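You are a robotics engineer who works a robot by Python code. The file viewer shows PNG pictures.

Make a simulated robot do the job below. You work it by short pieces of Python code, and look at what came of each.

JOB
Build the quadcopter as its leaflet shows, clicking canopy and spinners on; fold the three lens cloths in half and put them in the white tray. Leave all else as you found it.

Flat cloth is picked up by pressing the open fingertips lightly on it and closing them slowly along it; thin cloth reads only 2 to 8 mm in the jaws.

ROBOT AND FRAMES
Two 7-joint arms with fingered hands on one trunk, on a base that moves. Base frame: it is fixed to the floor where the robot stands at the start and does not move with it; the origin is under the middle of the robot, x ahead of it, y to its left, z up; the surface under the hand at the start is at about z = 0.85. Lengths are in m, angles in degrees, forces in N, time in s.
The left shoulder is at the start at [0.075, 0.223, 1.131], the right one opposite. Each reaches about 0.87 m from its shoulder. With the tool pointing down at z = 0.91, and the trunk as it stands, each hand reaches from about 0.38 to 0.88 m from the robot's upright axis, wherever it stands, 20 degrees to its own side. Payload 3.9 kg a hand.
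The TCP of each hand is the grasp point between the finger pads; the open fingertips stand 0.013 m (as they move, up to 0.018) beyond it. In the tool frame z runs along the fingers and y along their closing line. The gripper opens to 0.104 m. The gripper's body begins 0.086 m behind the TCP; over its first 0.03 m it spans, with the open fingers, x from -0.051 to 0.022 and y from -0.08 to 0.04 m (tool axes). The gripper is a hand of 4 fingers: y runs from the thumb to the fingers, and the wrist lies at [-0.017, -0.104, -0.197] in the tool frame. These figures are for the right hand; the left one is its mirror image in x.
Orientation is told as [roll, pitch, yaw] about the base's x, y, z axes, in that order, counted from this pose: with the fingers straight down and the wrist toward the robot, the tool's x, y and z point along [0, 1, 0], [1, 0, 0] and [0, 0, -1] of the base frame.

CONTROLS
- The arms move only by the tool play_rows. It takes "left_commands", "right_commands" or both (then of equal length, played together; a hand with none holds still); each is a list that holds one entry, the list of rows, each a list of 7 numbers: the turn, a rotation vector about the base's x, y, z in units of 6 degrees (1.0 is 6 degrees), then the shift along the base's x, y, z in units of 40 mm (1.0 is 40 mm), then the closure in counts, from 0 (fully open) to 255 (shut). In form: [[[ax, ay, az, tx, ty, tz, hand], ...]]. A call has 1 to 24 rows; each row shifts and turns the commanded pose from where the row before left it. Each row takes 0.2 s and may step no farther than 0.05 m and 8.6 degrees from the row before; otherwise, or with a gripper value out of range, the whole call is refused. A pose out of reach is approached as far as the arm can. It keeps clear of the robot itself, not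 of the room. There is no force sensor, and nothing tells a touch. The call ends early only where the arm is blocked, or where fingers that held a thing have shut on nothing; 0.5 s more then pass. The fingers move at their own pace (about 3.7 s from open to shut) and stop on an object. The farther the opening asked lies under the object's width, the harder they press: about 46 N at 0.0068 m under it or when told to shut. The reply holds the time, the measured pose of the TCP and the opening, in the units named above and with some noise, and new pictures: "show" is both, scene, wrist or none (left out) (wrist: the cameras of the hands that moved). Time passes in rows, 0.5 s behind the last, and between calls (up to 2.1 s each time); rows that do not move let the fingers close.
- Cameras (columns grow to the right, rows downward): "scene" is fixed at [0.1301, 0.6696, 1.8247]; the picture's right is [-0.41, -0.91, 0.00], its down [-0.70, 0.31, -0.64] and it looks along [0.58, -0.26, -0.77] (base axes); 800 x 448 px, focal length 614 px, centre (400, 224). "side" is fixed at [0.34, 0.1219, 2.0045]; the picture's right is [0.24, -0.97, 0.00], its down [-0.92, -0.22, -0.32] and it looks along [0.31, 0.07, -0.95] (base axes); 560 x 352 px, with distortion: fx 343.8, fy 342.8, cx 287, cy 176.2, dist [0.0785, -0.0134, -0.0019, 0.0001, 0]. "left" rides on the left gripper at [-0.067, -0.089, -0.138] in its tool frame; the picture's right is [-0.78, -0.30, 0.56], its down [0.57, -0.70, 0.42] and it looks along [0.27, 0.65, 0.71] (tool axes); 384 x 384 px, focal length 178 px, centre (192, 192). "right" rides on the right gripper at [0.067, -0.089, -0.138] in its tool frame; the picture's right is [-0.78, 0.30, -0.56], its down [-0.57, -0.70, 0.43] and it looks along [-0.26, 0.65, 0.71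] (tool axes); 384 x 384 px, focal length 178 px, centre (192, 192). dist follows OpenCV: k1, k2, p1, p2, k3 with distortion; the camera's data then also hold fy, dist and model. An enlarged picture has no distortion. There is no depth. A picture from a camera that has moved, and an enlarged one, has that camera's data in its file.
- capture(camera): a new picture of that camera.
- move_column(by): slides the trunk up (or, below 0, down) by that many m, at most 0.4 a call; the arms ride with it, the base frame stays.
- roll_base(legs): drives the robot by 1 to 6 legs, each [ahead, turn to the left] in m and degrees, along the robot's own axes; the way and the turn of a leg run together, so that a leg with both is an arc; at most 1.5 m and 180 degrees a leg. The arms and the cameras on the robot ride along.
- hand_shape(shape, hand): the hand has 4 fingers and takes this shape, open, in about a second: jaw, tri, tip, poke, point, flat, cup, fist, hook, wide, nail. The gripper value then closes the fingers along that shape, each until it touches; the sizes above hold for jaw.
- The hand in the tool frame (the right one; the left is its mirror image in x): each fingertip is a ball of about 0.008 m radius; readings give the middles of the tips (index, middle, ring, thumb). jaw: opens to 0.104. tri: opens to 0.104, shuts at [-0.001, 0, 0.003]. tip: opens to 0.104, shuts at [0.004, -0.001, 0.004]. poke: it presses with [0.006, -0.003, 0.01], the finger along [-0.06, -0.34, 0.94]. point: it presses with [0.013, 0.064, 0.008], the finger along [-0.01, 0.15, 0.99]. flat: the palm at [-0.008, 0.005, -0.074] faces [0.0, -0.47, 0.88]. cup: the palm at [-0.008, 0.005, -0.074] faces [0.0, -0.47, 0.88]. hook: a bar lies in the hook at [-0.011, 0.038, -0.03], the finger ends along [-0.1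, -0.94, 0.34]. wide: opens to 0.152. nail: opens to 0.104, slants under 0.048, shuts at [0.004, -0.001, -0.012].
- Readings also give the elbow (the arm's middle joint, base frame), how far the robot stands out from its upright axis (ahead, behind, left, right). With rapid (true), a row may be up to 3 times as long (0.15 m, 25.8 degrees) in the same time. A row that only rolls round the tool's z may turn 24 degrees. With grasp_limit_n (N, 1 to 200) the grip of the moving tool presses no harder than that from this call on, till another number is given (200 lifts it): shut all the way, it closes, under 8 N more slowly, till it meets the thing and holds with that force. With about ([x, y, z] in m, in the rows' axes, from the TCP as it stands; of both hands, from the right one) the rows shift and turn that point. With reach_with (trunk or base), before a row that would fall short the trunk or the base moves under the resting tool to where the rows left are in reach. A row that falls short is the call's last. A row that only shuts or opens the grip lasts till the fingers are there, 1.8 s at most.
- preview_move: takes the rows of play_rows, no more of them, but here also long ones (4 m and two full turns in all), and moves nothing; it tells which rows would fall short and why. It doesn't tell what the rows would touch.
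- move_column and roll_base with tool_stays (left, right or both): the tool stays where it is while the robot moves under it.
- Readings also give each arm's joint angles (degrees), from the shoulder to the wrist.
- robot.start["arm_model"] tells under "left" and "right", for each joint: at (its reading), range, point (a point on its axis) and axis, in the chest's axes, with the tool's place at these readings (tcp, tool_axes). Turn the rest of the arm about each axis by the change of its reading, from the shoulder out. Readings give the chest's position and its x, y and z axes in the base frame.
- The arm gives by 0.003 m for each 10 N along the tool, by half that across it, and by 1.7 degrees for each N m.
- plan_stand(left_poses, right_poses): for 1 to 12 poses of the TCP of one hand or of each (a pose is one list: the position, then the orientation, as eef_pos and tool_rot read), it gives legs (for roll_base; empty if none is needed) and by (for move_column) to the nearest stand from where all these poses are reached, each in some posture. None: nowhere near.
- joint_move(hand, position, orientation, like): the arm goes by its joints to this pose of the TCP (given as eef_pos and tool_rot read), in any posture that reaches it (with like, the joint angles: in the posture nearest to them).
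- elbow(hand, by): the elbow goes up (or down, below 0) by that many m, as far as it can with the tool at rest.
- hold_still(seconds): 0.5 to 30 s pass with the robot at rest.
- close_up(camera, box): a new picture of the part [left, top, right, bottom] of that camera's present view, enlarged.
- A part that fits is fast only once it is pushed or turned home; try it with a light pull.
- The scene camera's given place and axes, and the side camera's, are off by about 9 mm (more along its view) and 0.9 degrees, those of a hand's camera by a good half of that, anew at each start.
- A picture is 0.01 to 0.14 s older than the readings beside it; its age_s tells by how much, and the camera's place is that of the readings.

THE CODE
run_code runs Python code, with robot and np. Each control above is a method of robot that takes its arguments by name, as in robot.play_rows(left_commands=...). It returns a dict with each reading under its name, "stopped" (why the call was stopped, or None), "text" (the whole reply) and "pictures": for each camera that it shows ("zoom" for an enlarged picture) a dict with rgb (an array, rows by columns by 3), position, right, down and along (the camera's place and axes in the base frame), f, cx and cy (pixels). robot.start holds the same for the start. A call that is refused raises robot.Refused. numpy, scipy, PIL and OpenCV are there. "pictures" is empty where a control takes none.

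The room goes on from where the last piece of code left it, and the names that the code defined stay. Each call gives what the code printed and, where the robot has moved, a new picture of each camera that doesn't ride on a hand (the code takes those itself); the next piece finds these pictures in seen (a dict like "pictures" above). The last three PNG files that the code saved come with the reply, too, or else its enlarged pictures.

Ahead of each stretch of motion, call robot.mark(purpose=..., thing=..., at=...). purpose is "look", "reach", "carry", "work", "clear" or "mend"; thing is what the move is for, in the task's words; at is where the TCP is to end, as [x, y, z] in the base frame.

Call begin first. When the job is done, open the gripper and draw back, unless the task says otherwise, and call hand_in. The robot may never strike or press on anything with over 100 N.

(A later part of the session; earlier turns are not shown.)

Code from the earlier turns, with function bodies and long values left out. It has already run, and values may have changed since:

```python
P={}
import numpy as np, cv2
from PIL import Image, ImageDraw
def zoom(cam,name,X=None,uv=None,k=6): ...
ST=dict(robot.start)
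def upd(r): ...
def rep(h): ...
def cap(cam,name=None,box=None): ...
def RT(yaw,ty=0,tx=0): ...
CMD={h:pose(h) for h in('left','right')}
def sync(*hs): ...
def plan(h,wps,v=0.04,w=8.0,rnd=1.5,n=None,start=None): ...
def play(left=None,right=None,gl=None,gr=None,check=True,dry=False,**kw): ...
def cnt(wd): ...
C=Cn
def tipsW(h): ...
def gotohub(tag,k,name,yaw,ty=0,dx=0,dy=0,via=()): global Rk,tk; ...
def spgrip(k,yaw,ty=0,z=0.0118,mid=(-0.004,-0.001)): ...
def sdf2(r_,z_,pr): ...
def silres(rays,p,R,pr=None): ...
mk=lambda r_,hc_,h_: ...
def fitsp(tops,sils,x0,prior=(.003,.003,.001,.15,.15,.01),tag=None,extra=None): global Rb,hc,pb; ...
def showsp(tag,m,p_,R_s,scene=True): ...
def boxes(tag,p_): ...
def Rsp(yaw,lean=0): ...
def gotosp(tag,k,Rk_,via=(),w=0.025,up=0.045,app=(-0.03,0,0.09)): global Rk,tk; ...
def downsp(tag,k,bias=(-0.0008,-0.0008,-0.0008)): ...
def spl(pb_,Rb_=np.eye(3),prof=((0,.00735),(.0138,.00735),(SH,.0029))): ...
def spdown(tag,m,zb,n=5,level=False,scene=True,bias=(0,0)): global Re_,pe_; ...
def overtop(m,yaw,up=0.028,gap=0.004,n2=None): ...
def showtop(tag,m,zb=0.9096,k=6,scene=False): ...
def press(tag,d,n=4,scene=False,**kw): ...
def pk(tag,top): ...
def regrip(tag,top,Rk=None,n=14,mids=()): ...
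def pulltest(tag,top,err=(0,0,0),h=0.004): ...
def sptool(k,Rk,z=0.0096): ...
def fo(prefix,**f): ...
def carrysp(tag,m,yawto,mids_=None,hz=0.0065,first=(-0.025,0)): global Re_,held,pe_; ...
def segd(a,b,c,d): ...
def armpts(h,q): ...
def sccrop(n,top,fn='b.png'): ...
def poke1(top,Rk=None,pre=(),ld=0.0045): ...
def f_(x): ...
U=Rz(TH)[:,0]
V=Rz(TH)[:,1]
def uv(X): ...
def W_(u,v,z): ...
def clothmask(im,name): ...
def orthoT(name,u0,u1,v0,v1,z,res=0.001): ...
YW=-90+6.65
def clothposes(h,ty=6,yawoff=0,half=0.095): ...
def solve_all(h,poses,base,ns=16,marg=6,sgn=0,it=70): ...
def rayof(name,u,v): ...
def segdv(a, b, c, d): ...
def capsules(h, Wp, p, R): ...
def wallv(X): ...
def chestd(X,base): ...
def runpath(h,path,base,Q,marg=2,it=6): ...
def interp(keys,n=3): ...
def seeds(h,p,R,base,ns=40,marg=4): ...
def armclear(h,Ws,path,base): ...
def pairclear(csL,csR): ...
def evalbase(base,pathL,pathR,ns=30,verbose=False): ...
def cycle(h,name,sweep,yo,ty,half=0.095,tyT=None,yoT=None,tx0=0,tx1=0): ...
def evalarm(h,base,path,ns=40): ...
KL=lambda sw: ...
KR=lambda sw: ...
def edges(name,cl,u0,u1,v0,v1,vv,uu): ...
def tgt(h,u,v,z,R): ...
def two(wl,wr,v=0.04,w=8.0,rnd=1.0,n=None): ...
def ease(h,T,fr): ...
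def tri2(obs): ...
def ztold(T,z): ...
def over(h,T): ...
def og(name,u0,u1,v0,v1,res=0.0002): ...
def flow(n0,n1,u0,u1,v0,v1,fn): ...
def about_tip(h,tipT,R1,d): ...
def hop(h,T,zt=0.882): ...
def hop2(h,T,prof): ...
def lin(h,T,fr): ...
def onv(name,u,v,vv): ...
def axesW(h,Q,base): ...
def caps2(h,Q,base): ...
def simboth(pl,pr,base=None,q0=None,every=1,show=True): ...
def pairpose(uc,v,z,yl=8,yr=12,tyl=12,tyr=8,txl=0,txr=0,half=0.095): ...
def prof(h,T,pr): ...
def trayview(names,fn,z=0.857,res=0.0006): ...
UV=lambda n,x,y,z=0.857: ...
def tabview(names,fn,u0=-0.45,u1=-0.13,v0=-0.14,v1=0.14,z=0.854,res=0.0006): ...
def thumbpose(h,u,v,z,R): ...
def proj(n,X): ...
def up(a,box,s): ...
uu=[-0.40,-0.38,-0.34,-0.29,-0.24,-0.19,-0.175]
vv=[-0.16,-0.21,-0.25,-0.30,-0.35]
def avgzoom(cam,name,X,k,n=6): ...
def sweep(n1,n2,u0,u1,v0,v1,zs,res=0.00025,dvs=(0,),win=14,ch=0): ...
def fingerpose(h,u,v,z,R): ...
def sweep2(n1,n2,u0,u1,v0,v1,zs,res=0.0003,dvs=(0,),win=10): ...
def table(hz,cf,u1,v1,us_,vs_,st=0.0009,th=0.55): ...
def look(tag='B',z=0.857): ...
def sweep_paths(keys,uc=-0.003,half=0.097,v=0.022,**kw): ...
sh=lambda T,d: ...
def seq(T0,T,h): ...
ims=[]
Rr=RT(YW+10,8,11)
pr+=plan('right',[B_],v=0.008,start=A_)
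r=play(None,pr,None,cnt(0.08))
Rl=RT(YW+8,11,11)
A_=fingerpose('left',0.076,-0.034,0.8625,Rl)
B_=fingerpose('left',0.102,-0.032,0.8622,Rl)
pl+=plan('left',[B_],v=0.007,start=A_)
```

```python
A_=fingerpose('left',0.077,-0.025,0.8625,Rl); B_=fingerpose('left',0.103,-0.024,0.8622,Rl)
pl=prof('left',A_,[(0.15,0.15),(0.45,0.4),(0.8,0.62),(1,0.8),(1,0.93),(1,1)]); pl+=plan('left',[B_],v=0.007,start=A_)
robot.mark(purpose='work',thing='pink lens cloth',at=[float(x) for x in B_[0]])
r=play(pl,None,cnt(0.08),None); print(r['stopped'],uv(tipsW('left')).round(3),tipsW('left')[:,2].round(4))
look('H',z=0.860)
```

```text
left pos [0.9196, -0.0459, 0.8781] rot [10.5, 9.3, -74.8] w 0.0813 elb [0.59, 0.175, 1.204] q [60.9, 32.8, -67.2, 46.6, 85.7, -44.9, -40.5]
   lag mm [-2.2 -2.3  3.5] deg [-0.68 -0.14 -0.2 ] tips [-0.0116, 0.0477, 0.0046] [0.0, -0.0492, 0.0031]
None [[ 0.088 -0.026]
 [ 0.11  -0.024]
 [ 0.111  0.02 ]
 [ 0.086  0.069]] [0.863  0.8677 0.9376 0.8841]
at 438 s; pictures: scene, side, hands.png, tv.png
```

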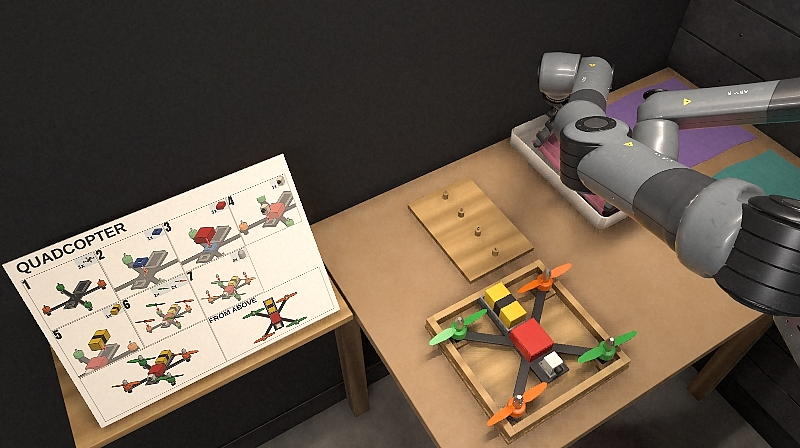

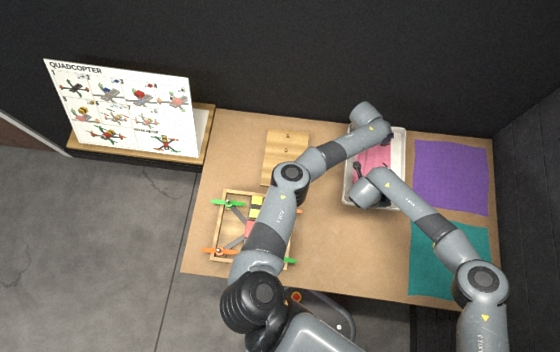

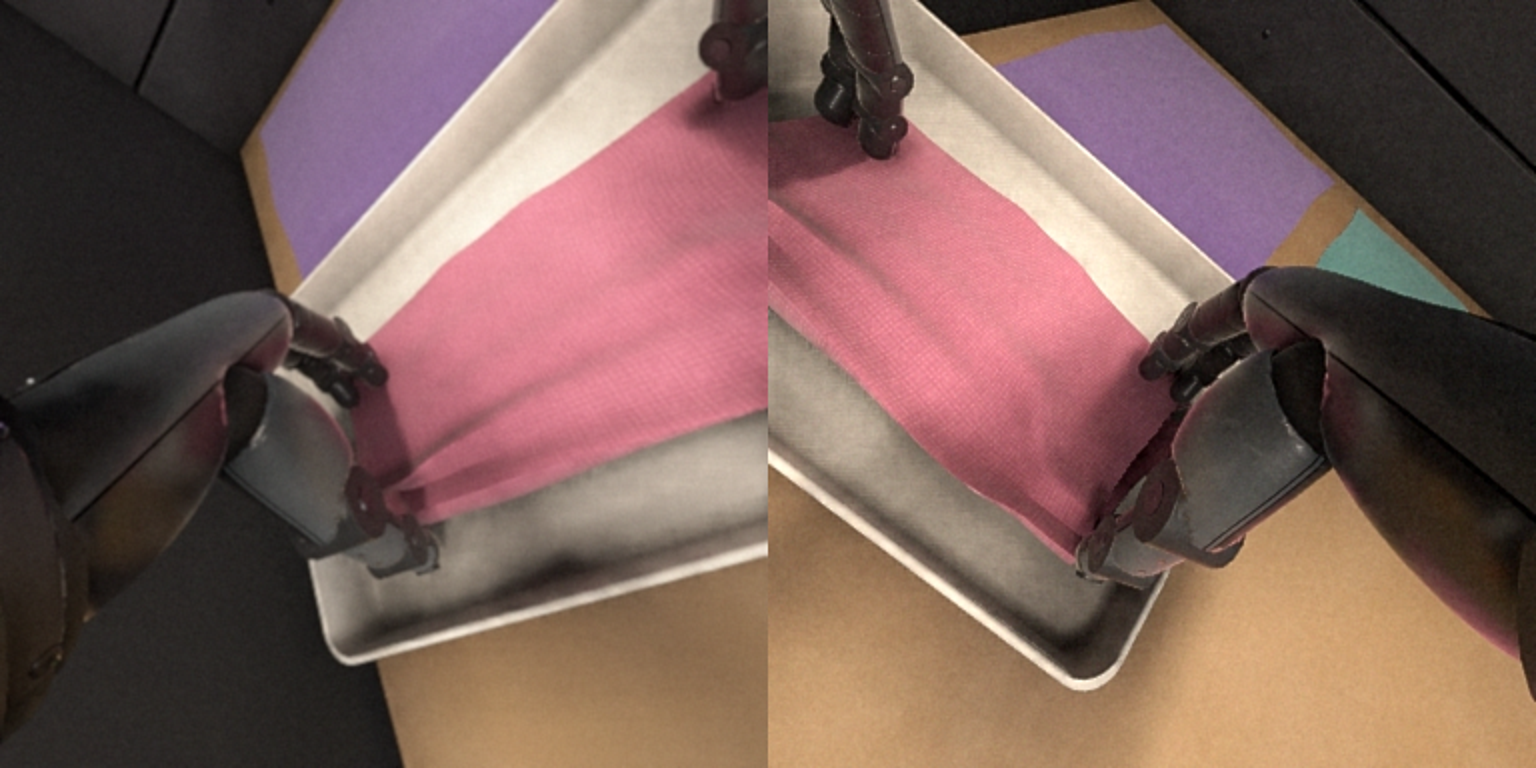

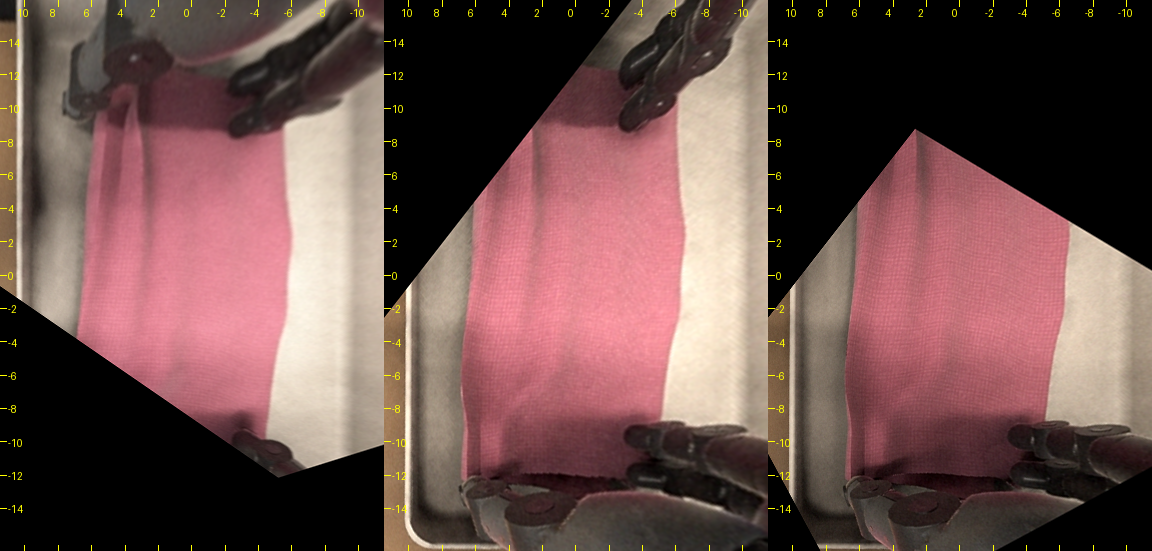

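```python
TL=tgt('left',0.035,-0.02,0.94,RT(YW+6,8,5)); TR=tgt('right',-0.157,-0.02,0.935,RT(YW+9,5,6))
pr_=[(0,0.14),(0.03,0.45),(0.2,0.78),(0.55,0.95),(0.87,1),(1,1)]
pl=prof('left',TL,pr_); pr=prof('right',TR,pr_)
simboth(pl,pr,show=False)
robot.mark(purpose='clear',thing='pink lens cloth',at=[float(x) for x in TR[0]])
r=play(pl,pr,cnt(0.08),cnt(0.08)); print(r['stopped'])
look('I',z=0.860)
for yr in (3,):
    GL=ztold(tgt('left',-0.190,-0.2575,0.86,RT(YW,1.0,-1.0)),0.8612); GRt=ztold(tgt('right',-0.380,-0.2505,0.86,RT(YW+yr,-1.5,-0.8)),0.8602)
    pl,pr=two([(GL[0]+[0,0,0.06]+0.04*V+0.04*U,GL[1]),(GL[0]+[0,0,0.02],GL[1]),GL],[(GRt[0]+[0,0,0.06]+0.04*V+0.04*U,GRt[1]),(GRt[0]+[0,0,0.02],GRt[1]),GRt],v=0.04)
    print(yr,len(pl)); simboth(pl,pr,every=4)
```

```text
min pair 0.026 wallL 0.036 wallR 0.168 ok True True
left pos [0.8678, -0.0926, 0.9395] rot [7.5, 4.1, -76.3] w 0.0807 elb [0.592, 0.2329, 1.2269] q [60.3, 45.2, -68.2, 74.6, 80.7, -44.5, -21.5]
   lag mm [ 0.1  0.2 -0.4] deg [0.15 0.16 0.11] tips [-0.0118, 0.0469, 0.0041] [0.0, -0.0492, 0.0031]
right pos [0.6758, -0.113, 0.9336] rot [5.0, 6.5, -74.2] w 0.0813 elb [0.457, -0.304, 1.2909] q [86.6, 15.9, -94.9, 72.4, -113.3, 84.9, -44.3]
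   lag mm [ 1.9  1.3 -1.7] deg [ 0.23  0.1  -0.15] tips [0.0108, 0.0471, 0.0036] [0.0002, -0.0486, 0.0028]
None
3 11
0 L [ 0.026 -0.028  0.939] [ 60  45 -69  76  80 -44 -20] True w 0.103 | R [  87   19  -96   76 -113   85  -43] True w 0.155 | pair 0.026
4 L [-0.074 -0.135  0.929] [ 61  34 -72  79  71 -42  -5] True w 0.198 | R [  86   38 -103   99 -116   86  -36] True w 0.072 | pair 0.027
8 L [-0.17  -0.236  0.9  ] [ 62  16 -75  69  64 -38   3] True w 0.137 | R [  84   55 -113  112 -125   82  -34] True w 0.017 | pair 0.029
10 L [-0.189 -0.254  0.861] [ 61   9 -78  59  63 -34   1] True w 0.118 | R [  80   55 -115  110 -130   78  -32] True w 0.014 | pair 0.027
min pair 0.026 wallL 0.103 wallR 0.012 ok True True
at 440 s; pictures: scene, side, hands.png, tv.png
```

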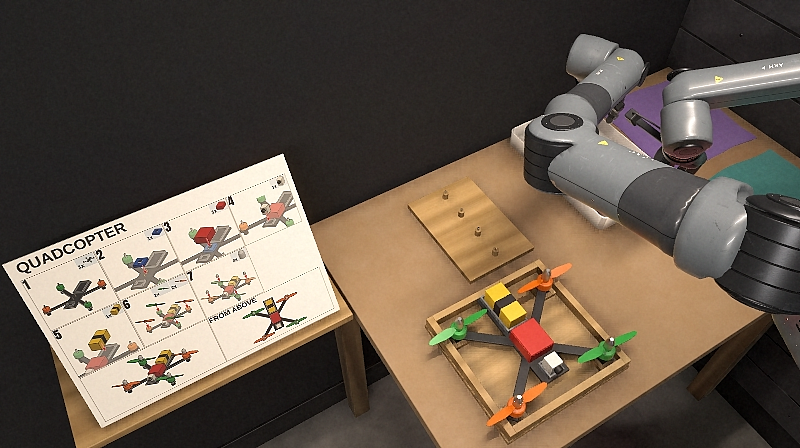

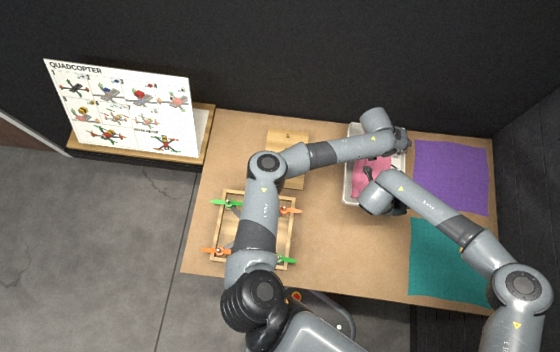

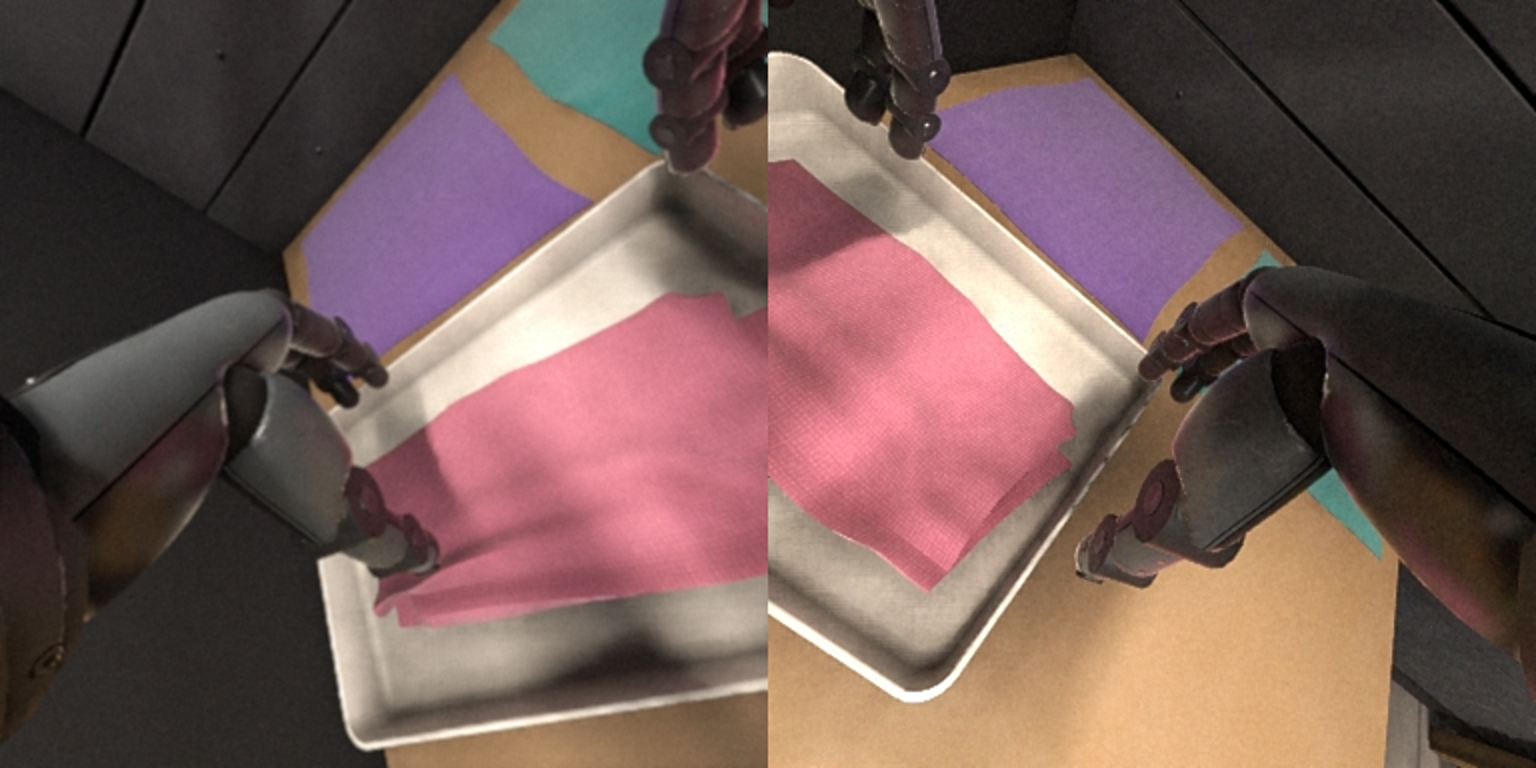

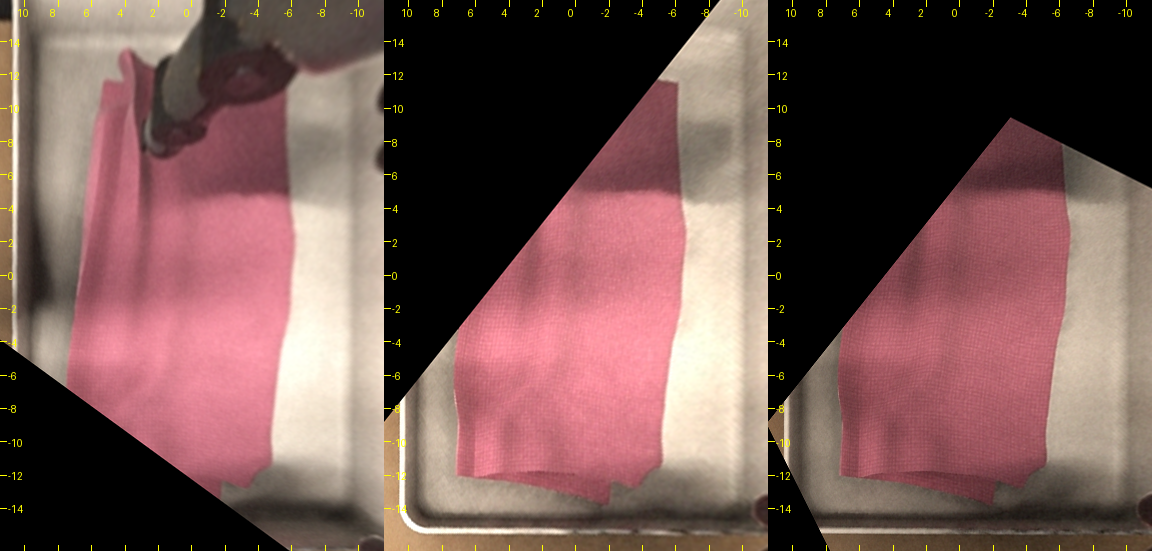

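```python
robot.mark(purpose='reach',thing='teal lens cloth',at=[float(x) for x in GRt[0]])
r=upd(robot.elbow(hand='right',by=0.045)); print(r['stopped']); rep('right')
GL=ztold(tgt('left',-0.190,-0.2575,0.86,RT(YW,1.0,-1.0)),0.8612); GRt=ztold(tgt('right',-0.380,-0.2505,0.86,RT(YW+3,-1.5,-0.8)),0.8602)
HL=sh(GL,[0,0,0.02]); HR=sh(GRt,[0,0,0.02])
pl,pr=two([(GL[0]+[0,0,0.062]+0.05*V+0.05*U,GL[1]),HL],[(GRt[0]+[0,0,0.055]+0.05*V+0.05*U,GRt[1]),HR],v=0.04)
print(len(pl)); simboth(pl,pr,every=3); print(play(pl,pr,cnt(0.08),cnt(0.08),dry=True))
```

```text
None
right pos [0.6745, -0.113, 0.9335] rot [4.9, 6.6, -74.2] w 0.0813 elb [0.4638, -0.2791, 1.3321] q [96.7, 13.1, -107.7, 71.5, -99.5, 76.0, -41.7]
10
0 L [ 0.025 -0.029  0.939] [ 61  45 -69  76  80 -44 -20] True w 0.104 | R [  97   16 -109   75 -100   76  -40] True w 0.181 | pair 0.026
3 L [-0.053 -0.113  0.931] [ 61  37 -72  79  73 -42  -8] True w 0.178 | R [  99   29 -115   93 -103   75  -33] True w 0.125 | pair 0.026
6 L [-0.131 -0.196  0.924] [ 62  25 -74  75  68 -40  -1] True w 0.177 | R [ 100   40 -124  106 -109   74  -29] True w 0.080 | pair 0.028
9 L [-0.189 -0.254  0.881] [ 62  11 -77  63  62 -36   4] True w 0.118 | R [  97   47 -132  111 -119   68  -25] True w 0.050 | pair 0.028
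min pair 0.026 wallL 0.104 wallR 0.050 ok True True
(10, 'every row is in reach\nleft fingertips at the last pose, as now bent (base frame): [[0.666, -0.404, 0.878], [0.688, -0.402, 0.879], [0.699, -0.343, 0.935], [0.665, -0.307, 0.876]]\nright fingertips at the last pose, as now bent (base frame): [[0.499, -0.413, 0.875], [0.477, -0.418, 0.875], [0.45, -0.366, 0.933], [0.471, -0.321, 0.875]]')
at 441 s; pictures: scene, side
```

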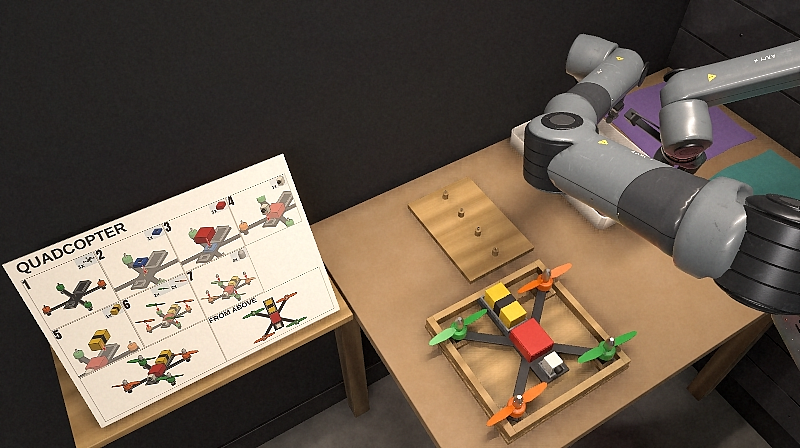

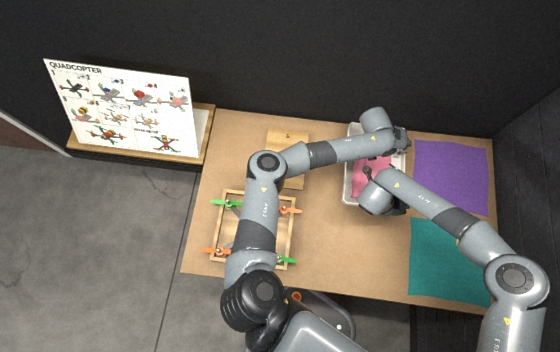

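```python
ML=(GL[0]+[0,0,0.05]+0.035*V+0.035*U,GL[1]); MR=(GRt[0]+[0,0,0.048]+0.035*V+0.035*U,GRt[1])
pl,pr=two([(GL[0]+[0,0,0.066]+0.09*V+0.085*U,GL[1]),ML],[(GRt[0]+[0,0,0.06]+0.09*V+0.085*U,GRt[1]),MR],v=0.04)
r=play(pl,pr,cnt(0.08),cnt(0.08)); print(r['stopped'])
e=np.array(ST['right_elbow']); print('elbow wall',wallv(e)-0.06)
cap('left','lJ'); cap('right','rJ')
for n in ('lJ','rJ'): edges(n,'teal',-0.45,-0.13,-0.41,-0.10,vv,uu)
tabview(['lJ','rJ'],'/tmp/a.png',v0=-0.42,v1=-0.10,z=0.852)
```

```text
left pos [0.7016, -0.3177, 0.9106] rot [0.5, -1.8, -82.5] w 0.0807 elb [0.574, 0.112, 1.186] q [62.5, 19.9, -74.7, 71.5, 65.9, -39.0, 1.1]
   lag mm [ 0.  -1.2 -0.6] deg [ 0.22 -0.01  0.04] tips [-0.0118, 0.0469, 0.0041] [0.0, -0.0492, 0.0031]
right pos [0.5104, -0.3301, 0.9066] rot [-1.5, -0.3, -80.1] w 0.0813 elb [0.4, -0.411, 1.3822] q [99.7, 43.1, -127.0, 109.0, -111.9, 71.5, -27.6]
   lag mm [ 0.7  1.2 -1.6] deg [ 0.36 -0.01 -0.03] tips [0.0108, 0.0471, 0.0036] [0.0002, -0.0486, 0.0028]
None
elbow wall 0.06762959999999998
lJ  u=-0.40:v -0.378..-0.281 u=-0.38:v -0.372..-0.260 u=-0.34:v -0.373..-0.217 u=-0.29:v -0.380..-0.164 u=-0.24:v -0.380..-0.136 u=-0.19:v -0.377..-0.135 u=-0.17:v -0.377..-0.134
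 v=-0.16:u -0.286..-0.163 v=-0.21:u -0.333..-0.161 v=-0.25:u -0.371..-0.158 v=-0.30:u -0.408..-0.164 v=-0.35:u -0.394..-0.170
rJ  u=-0.40:v -0.339..-0.127 u=-0.38:v -0.308..-0.128 u=-0.34:v -0.379..-0.129 u=-0.29:v -0.385..-0.131 u=-0.24:v -0.385..-0.137 u=-0.19:v -0.382..-0.186 u=-0.17:v -0.382..-0.200
 v=-0.16:u -0.409..-0.217 v=-0.21:u -0.377..-0.165 v=-0.25:u -0.381..-0.155 v=-0.30:u -0.389..-0.161 v=-0.35:u -0.376..-0.167
at 443 s; pictures: scene, side, a.png
```

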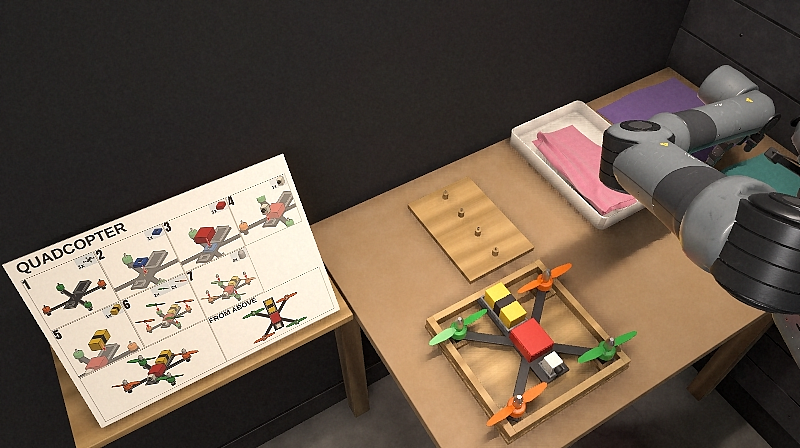

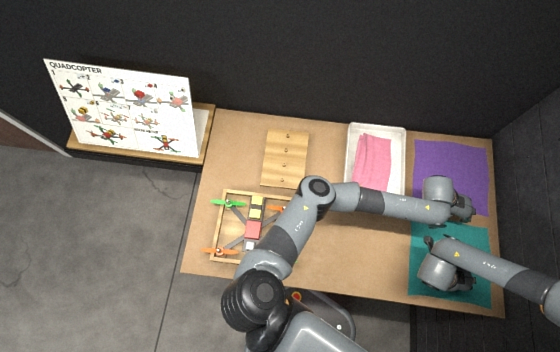

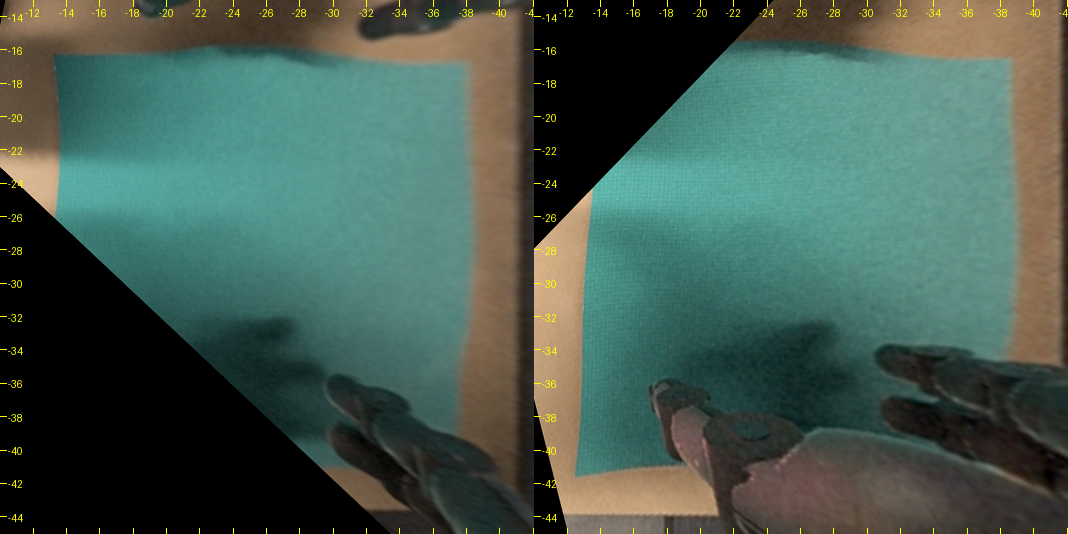

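```python
GL=ztold(tgt('left',-0.189,-0.2605,0.86,RT(YW-1,1.0,-1.0)),0.8606); GRt=ztold(tgt('right',-0.381,-0.2545,0.86,RT(YW+1,-1.5,-0.8)),0.8598)
pr_=[(0.25,0.15),(0.65,0.42),(0.93,0.66),(1,0.84),(1,0.95),(1,1)]
pl=prof('left',GL,pr_); pr=prof('right',GRt,pr_)
simboth(pl,pr,show=False)
r=play(pl,pr,cnt(0.08),cnt(0.08)); print(r['stopped'],uv(tipsW('right')).round(3),tipsW('right')[:,2].round(4),uv(tipsW('left')).round(3),tipsW('left')[:,2].round(4))
def lookT(tag,u0=-0.45,u1=-0.13,v0=-0.42,v1=-0.10,z=0.854):
    cap('right','r'+tag); cap('left','l'+tag); zoom('side','d'+tag,X=W_((u0+u1)/2,(v0+v1)/2,0.852),k=3)
    Image.fromarray(np.concatenate([P['l'+tag]['rgb'],P['r'+tag]['rgb']],1)).resize((1536,768)).save('/tmp/hands.png')
    tabview(['d'+tag,'l'+tag,'r'+tag],'/tmp/tv.png',u0=u0,u1=u1,v0=v0,v1=v1,z=z)
lookT('K')
```

```text
min pair 0.028 wallL 0.114 wallR 0.051 ok True True
left pos [0.6726, -0.3591, 0.8622] rot [0.1, -1.7, -83.7] w 0.0807 elb [0.542, 0.0561, 1.168] q [62.0, 6.8, -76.9, 55.6, 67.7, -34.5, -3.8]
   lag mm [-0.8 -0.6  1.6] deg [ 0.1  -0.19 -0.18] tips [-0.0118, 0.0469, 0.0041] [0.0013, -0.0472, 0.0029]
right pos [0.4808, -0.3743, 0.8619] rot [-1.5, -0.4, -82.3] w 0.0802 elb [0.382, -0.438, 1.348] q [91.7, 47.4, -129.0, 107.4, -120.4, 69.2, -25.6]
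   lag mm [1.2 0.9 2.1] deg [ 0.28 -0.02 -0.18] tips [0.0108, 0.0471, 0.0036] [0.0002, -0.0486, 0.0028]
None [[-0.369 -0.301]
 [-0.391 -0.302]
 [-0.409 -0.247]
 [-0.381 -0.205]] [0.8585 0.8594 0.9161 0.8586] [[-0.203 -0.307]
 [-0.18  -0.309]
 [-0.161 -0.253]
 [-0.188 -0.214]] [0.8592 0.8596 0.9176 0.8592]
at 445 s; pictures: scene, side, hands.png, tv.png
```

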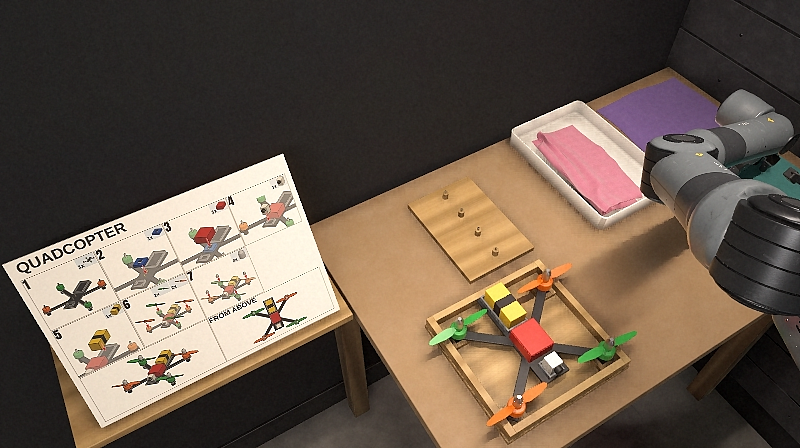

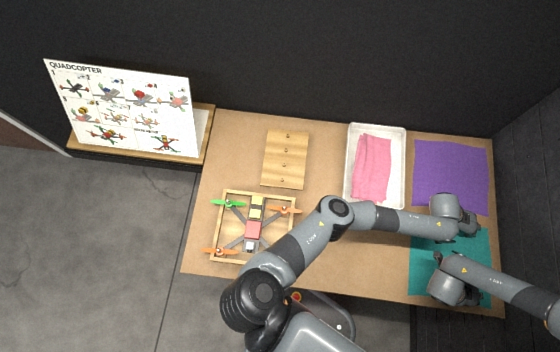

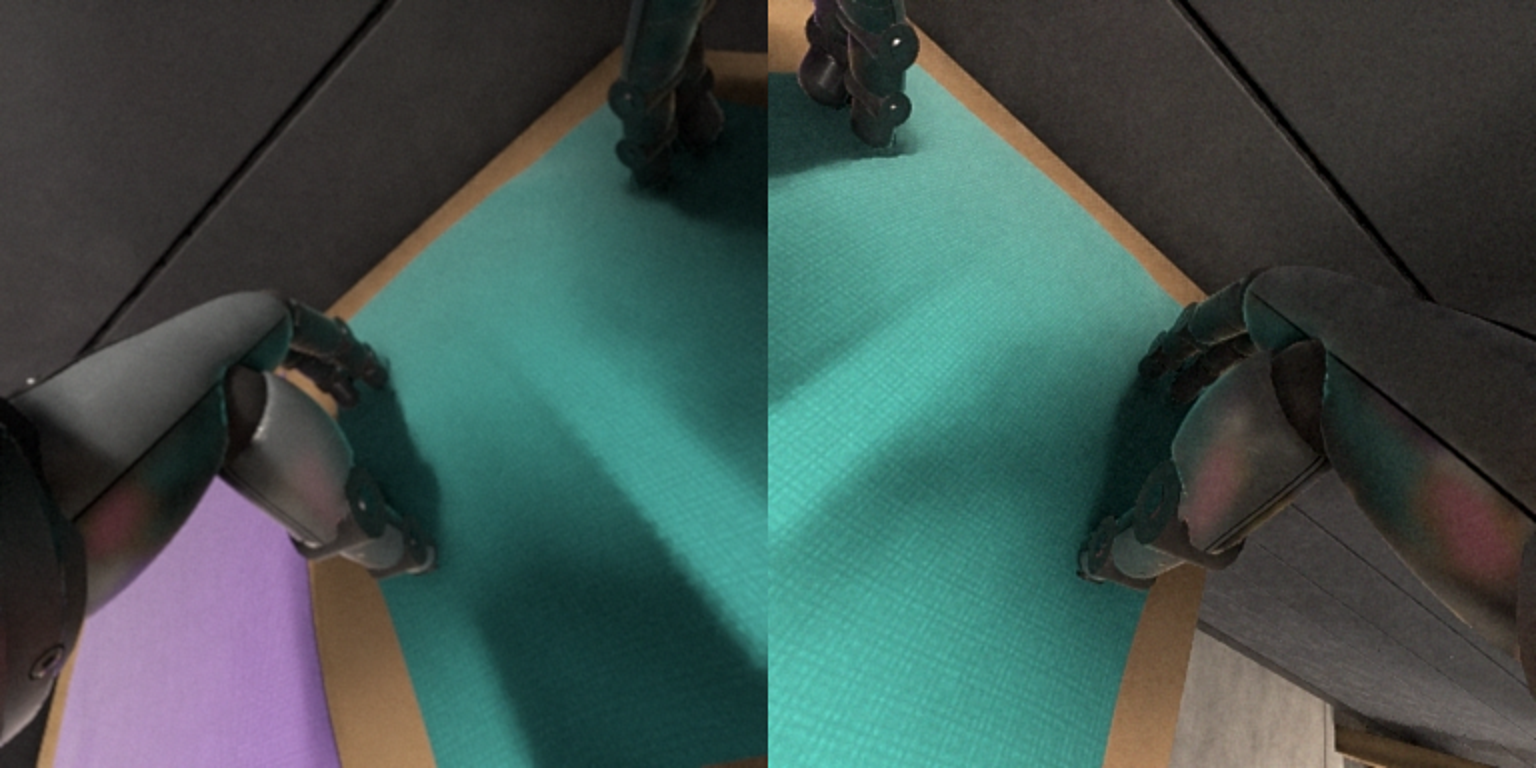

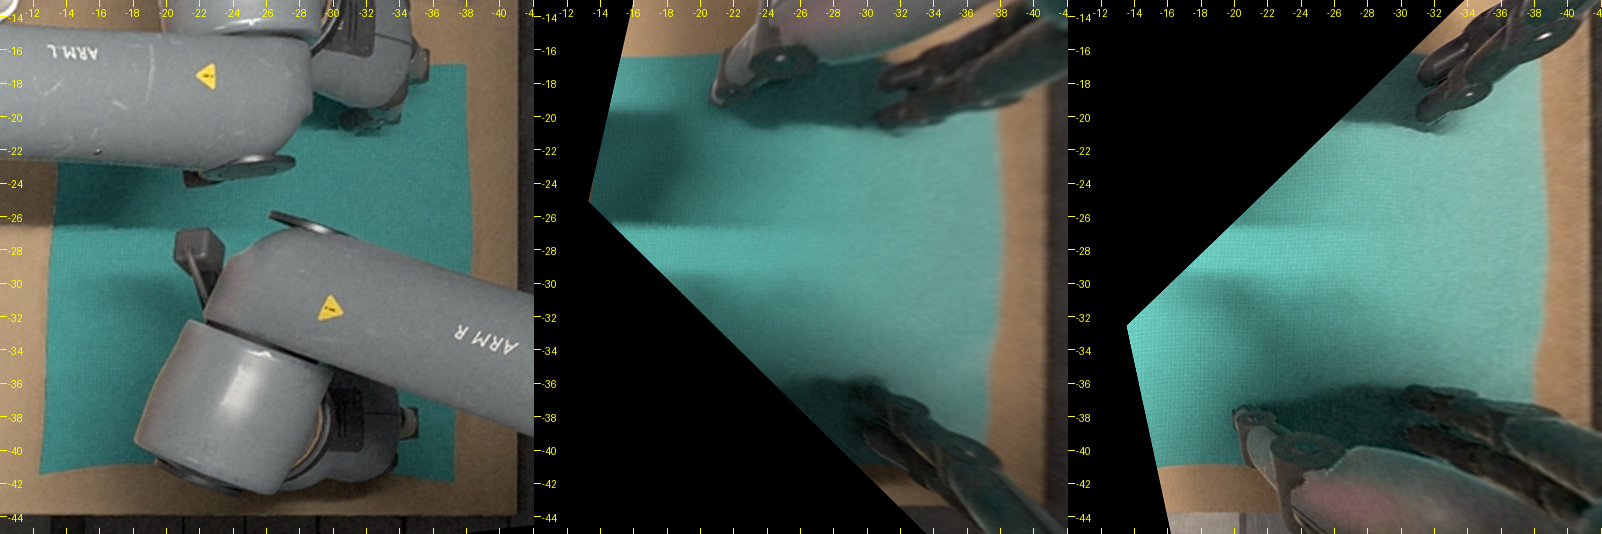

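```python
GL=ztold(tgt('left',-0.189,-0.2605,0.86,RT(YW-1,1.0,-1.4)),0.8598); GRt=ztold(tgt('right',-0.381,-0.2545,0.86,RT(YW+1,-1.5,-1.2)),0.8600)
robot.mark(purpose='work',thing='teal lens cloth',at=[float(x) for x in GRt[0]])
r=play([GL]*3,[GRt]*3,[cnt(0.08),255,255],[cnt(0.08),255,255],grasp_limit_n=18); print(r['stopped'],r['time'] if 'time' in r else '')
lookT('L')
```

```text
STOPPED: stopped in row 2 (right hand): the held thing left the tool; the commanded pose is now the measured one
left pos [0.6731, -0.3593, 0.8624] rot [0.0, -1.9, -83.7] w 0.0035 elb [0.5431, 0.0578, 1.1682] q [61.9, 7.0, -76.7, 55.9, 67.8, -34.4, -4.0]
   lag mm [-0.9 -0.6  2.6] deg [ 0.29 -0.1  -0.34] tips [-0.0062, -0.0055, 0.0013] [-0.0013, -0.0224, 0.0023]
right pos [0.4825, -0.3769, 0.8627] rot [-1.4, -1.2, -82.3] w 0.0151 elb [0.3831, -0.4369, 1.3482] q [91.9, 47.1, -129.1, 107.4, -120.6, 69.9, -25.2]
   lag mm [ 2.5 -2.   2.7] deg [-0.16 -0.15 -0.16] tips [0.007, 0.0022, 0.0035] [-0.0005, -0.0266, 0.002]
stopped in row 2 (right hand): the held thing left the tool; the commanded pose is now the measured one
at 450 s; pictures: scene, side, hands.png, tv.png
```

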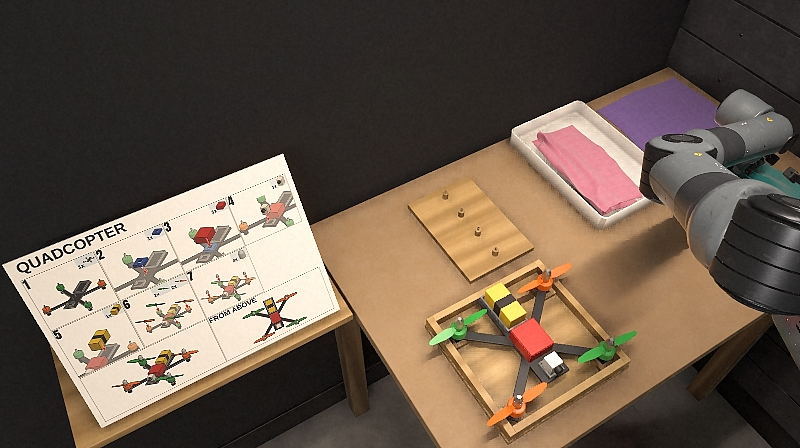

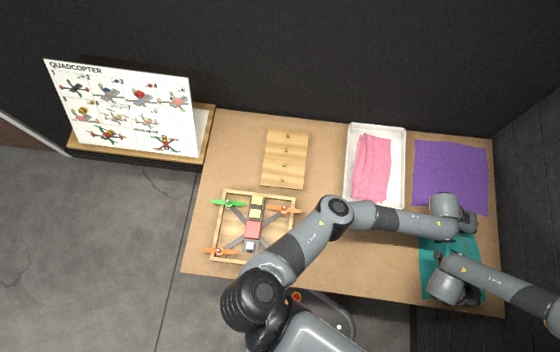

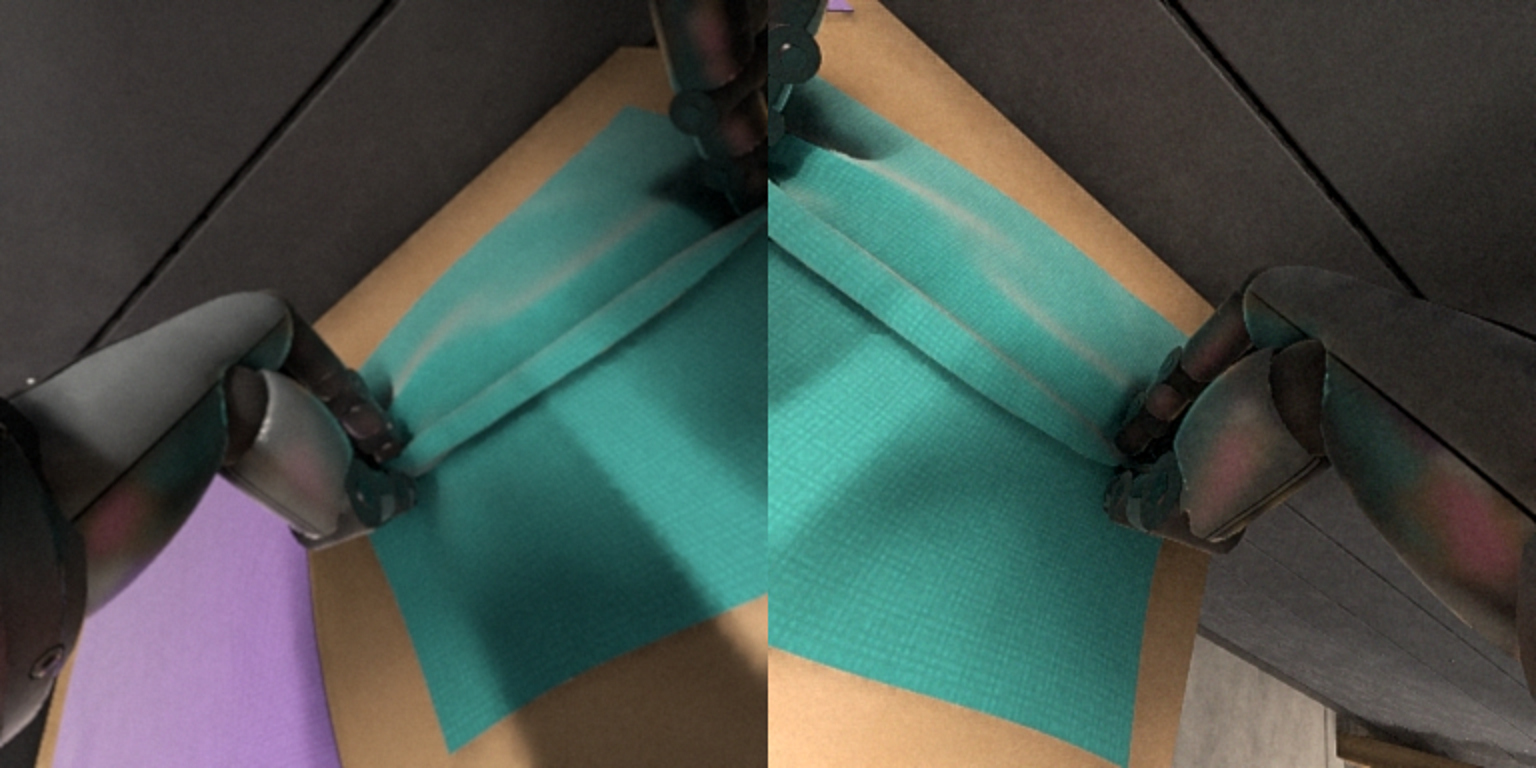

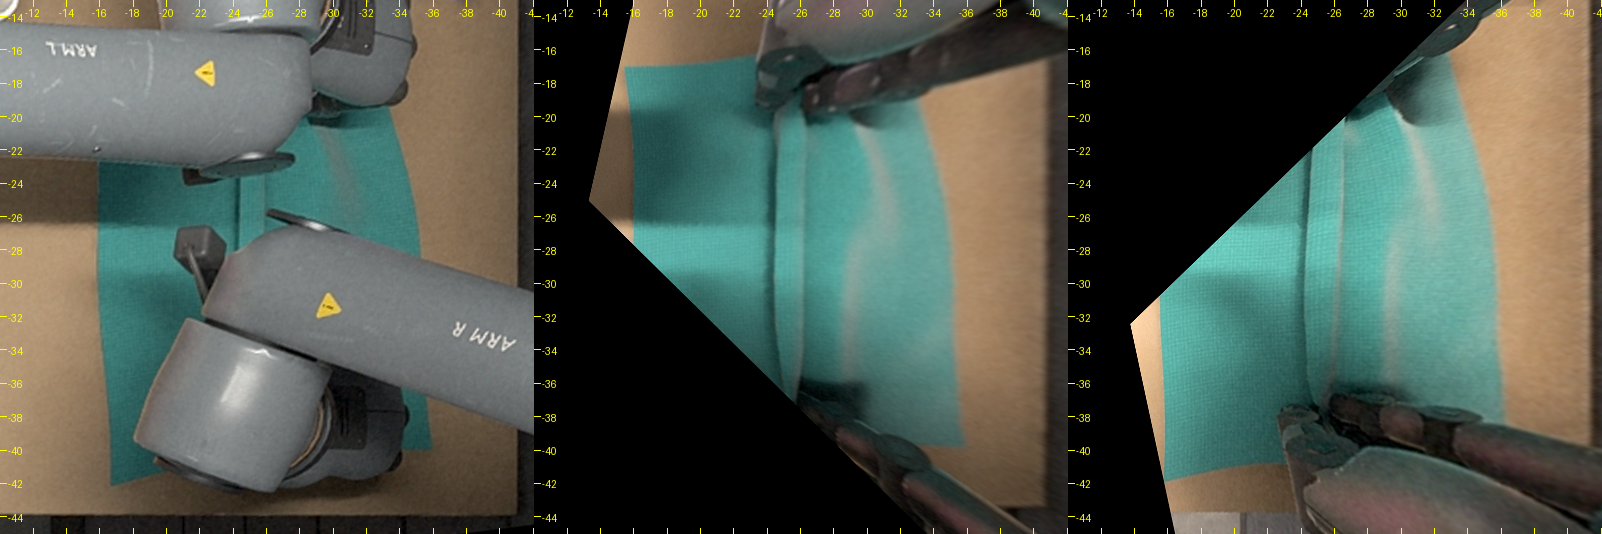

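```python
sync()
print(uv(tipsW('right')).round(3),tipsW('right')[:,2].round(4),uv(tipsW('left')).round(3),tipsW('left')[:,2].round(4))
cap('right','rLz',[130,180,230,280]); cap('left','lLz',[150,180,250,280]); cap('left','lLz2',[284,30,384,130]); cap('right','rLz2',[0,30,100,130])
a=np.concatenate([np.concatenate([P['lLz']['rgb'],P['rLz']['rgb']],1),np.concatenate([P['lLz2']['rgb'],P['rLz2']['rgb']],1)],0)
Image.fromarray(np.clip(255*(a/255.)**0.7,0,255).astype('uint8')).resize((1152,1152),Image.BICUBIC).save('/tmp/a.png')
for n in ('dL','lL','rL'): edges(n,'teal',-0.45,-0.13,-0.41,-0.10,[-0.17,-0.32],[-0.40,-0.38,-0.34,-0.29,-0.24,-0.2,-0.175])
```

```text
[[-0.372 -0.259]
 [-0.39  -0.268]
 [-0.407 -0.249]
 [-0.38  -0.23 ]] [0.8591 0.8592 0.9168 0.8601] [[-0.196 -0.255]
 [-0.179 -0.256]
 [-0.16  -0.253]
 [-0.191 -0.239]] [0.8615 0.8621 0.9247 0.8602]
dL  u=-0.40:v -0.190..-0.168 u=-0.38:v -0.184..-0.167 u=-0.34:v -0.202..-0.163 u=-0.29:v -0.213..-0.160 u=-0.24:v -0.346..-0.160 u=-0.20:v -0.335..-0.282
 v=-0.17:u -0.420..-0.227 v=-0.32:u -0.272..-0.193
lL  u=-0.40:v -0.326..-0.313 u=-0.38:v -0.355..-0.277 u=-0.34:v -0.352..-0.224 u=-0.29:v -0.350..-0.173 u=-0.24:v -0.343..-0.160 u=-0.20:v -0.333..-0.158 u=-0.17:v -0.265..-0.155
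 v=-0.17:u -0.287..-0.169 v=-0.32:u -0.405..-0.187
rL  u=-0.40:v -0.229..-0.158 u=-0.38:v -0.361..-0.158 u=-0.34:v -0.358..-0.156 u=-0.29:v -0.356..-0.172 u=-0.24:v -0.349..-0.224 u=-0.20:v -0.338..-0.266 u=-0.17:v -0.331..-0.292
 v=-0.17:u -0.417..-0.292 v=-0.32:u -0.381..-0.161
at 450 s; pictures: a.png
```

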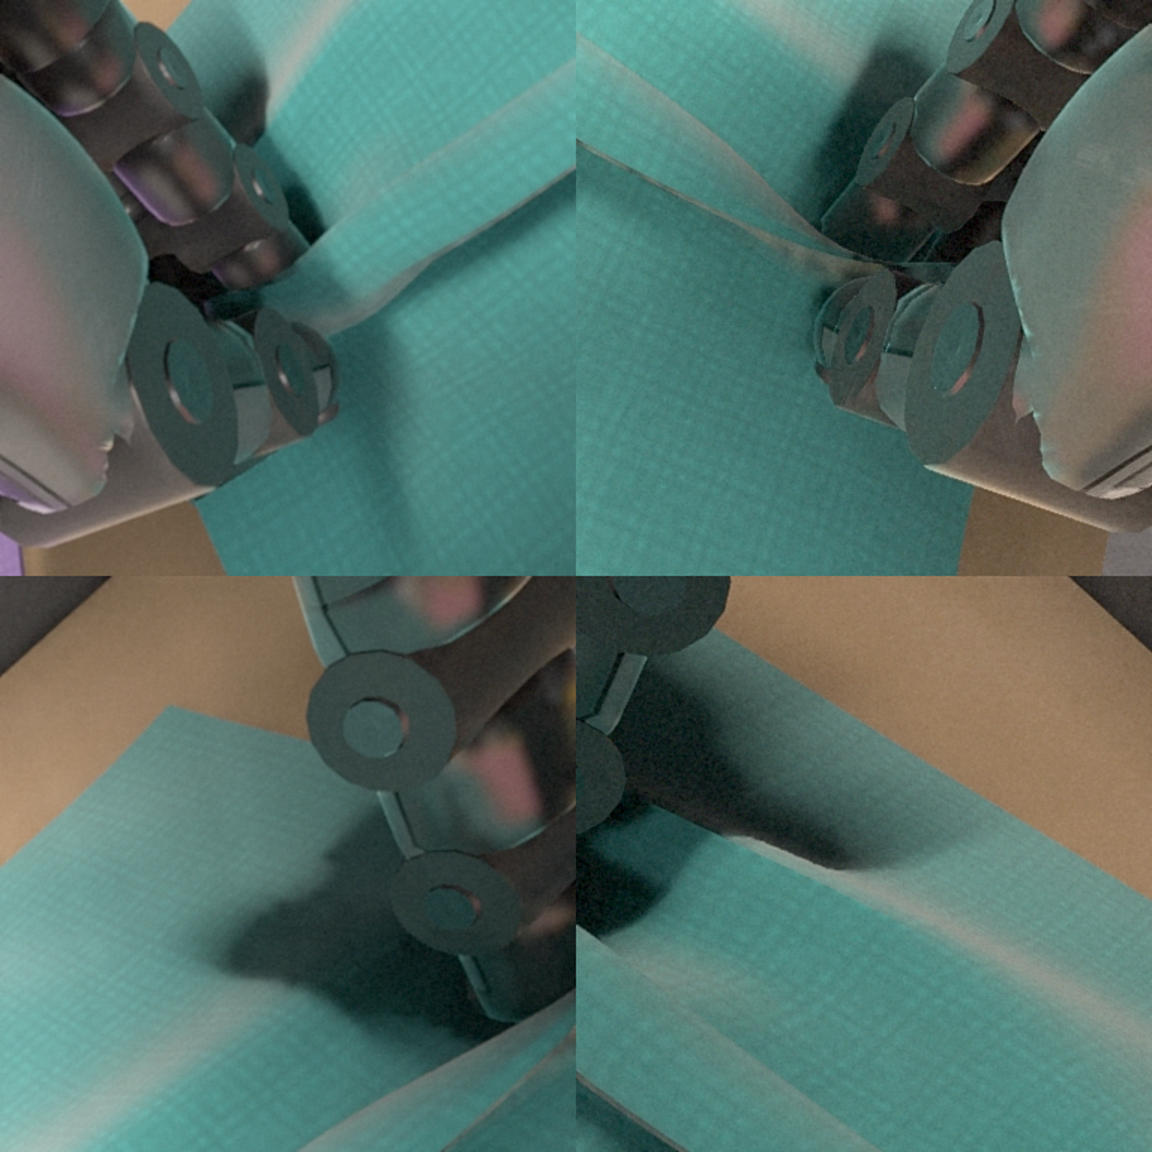

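```python
T=ztold(tgt('right',-0.381,-0.2625,0.86,RT(YW+1,-1.5,3.0)),0.8648)
print(uv(CMD['right'][0]),uv(T[0]),CMD['right'][0])
pr=prof('right',T,[(0.35,1),(0.8,1),(1,1)])+[T]*2; pl=[CMD['left']]*len(pr)
r=play(pl,pr,255,255,grasp_limit_n=18); print(r['stopped'])
print(uv(tipsW('right')).round(3),tipsW('right')[:,2].round(4),uv(tipsW('left')).round(3),tipsW('left')[:,2].round(4))
lookT('M')
```

```text
[[-0.3785 -0.2539]] [[-0.3808 -0.2597]] [ 0.4825 -0.3769  0.8627]
left pos [0.6733, -0.3592, 0.8625] rot [-0.1, -2.0, -83.7] w 0.0032 elb [0.5431, 0.0578, 1.1682] q [61.9, 7.1, -76.7, 55.9, 67.8, -34.4, -3.9]
   lag mm [0.2 0.1 0.1] deg [-0.11  0.09 -0.  ] tips [-0.0062, -0.0055, 0.0013] [-0.0011, -0.0213, 0.0016]
right pos [0.4812, -0.3817, 0.8655] rot [-1.4, 2.9, -82.3] w 0.0 elb [0.359, -0.459, 1.3491] q [90.2, 53.6, -126.3, 108.4, -121.2, 67.4, -30.8]
   lag mm [0.2 1.2 0.7] deg [-0.25 -0.16 -0.17] tips [0.0076, 0.0001, 0.0032] [0.0004, -0.0165, 0.0016]
None
[[-0.373 -0.261]
 [-0.392 -0.262]
 [-0.409 -0.26 ]
 [-0.381 -0.245]] [0.8621 0.8638 0.9313 0.8647] [[-0.196 -0.255]
 [-0.179 -0.257]
 [-0.161 -0.255]
 [-0.19  -0.24 ]] [0.8616 0.8623 0.9279 0.861 ]
at 451 s; pictures: scene, side, hands.png, tv.png
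```

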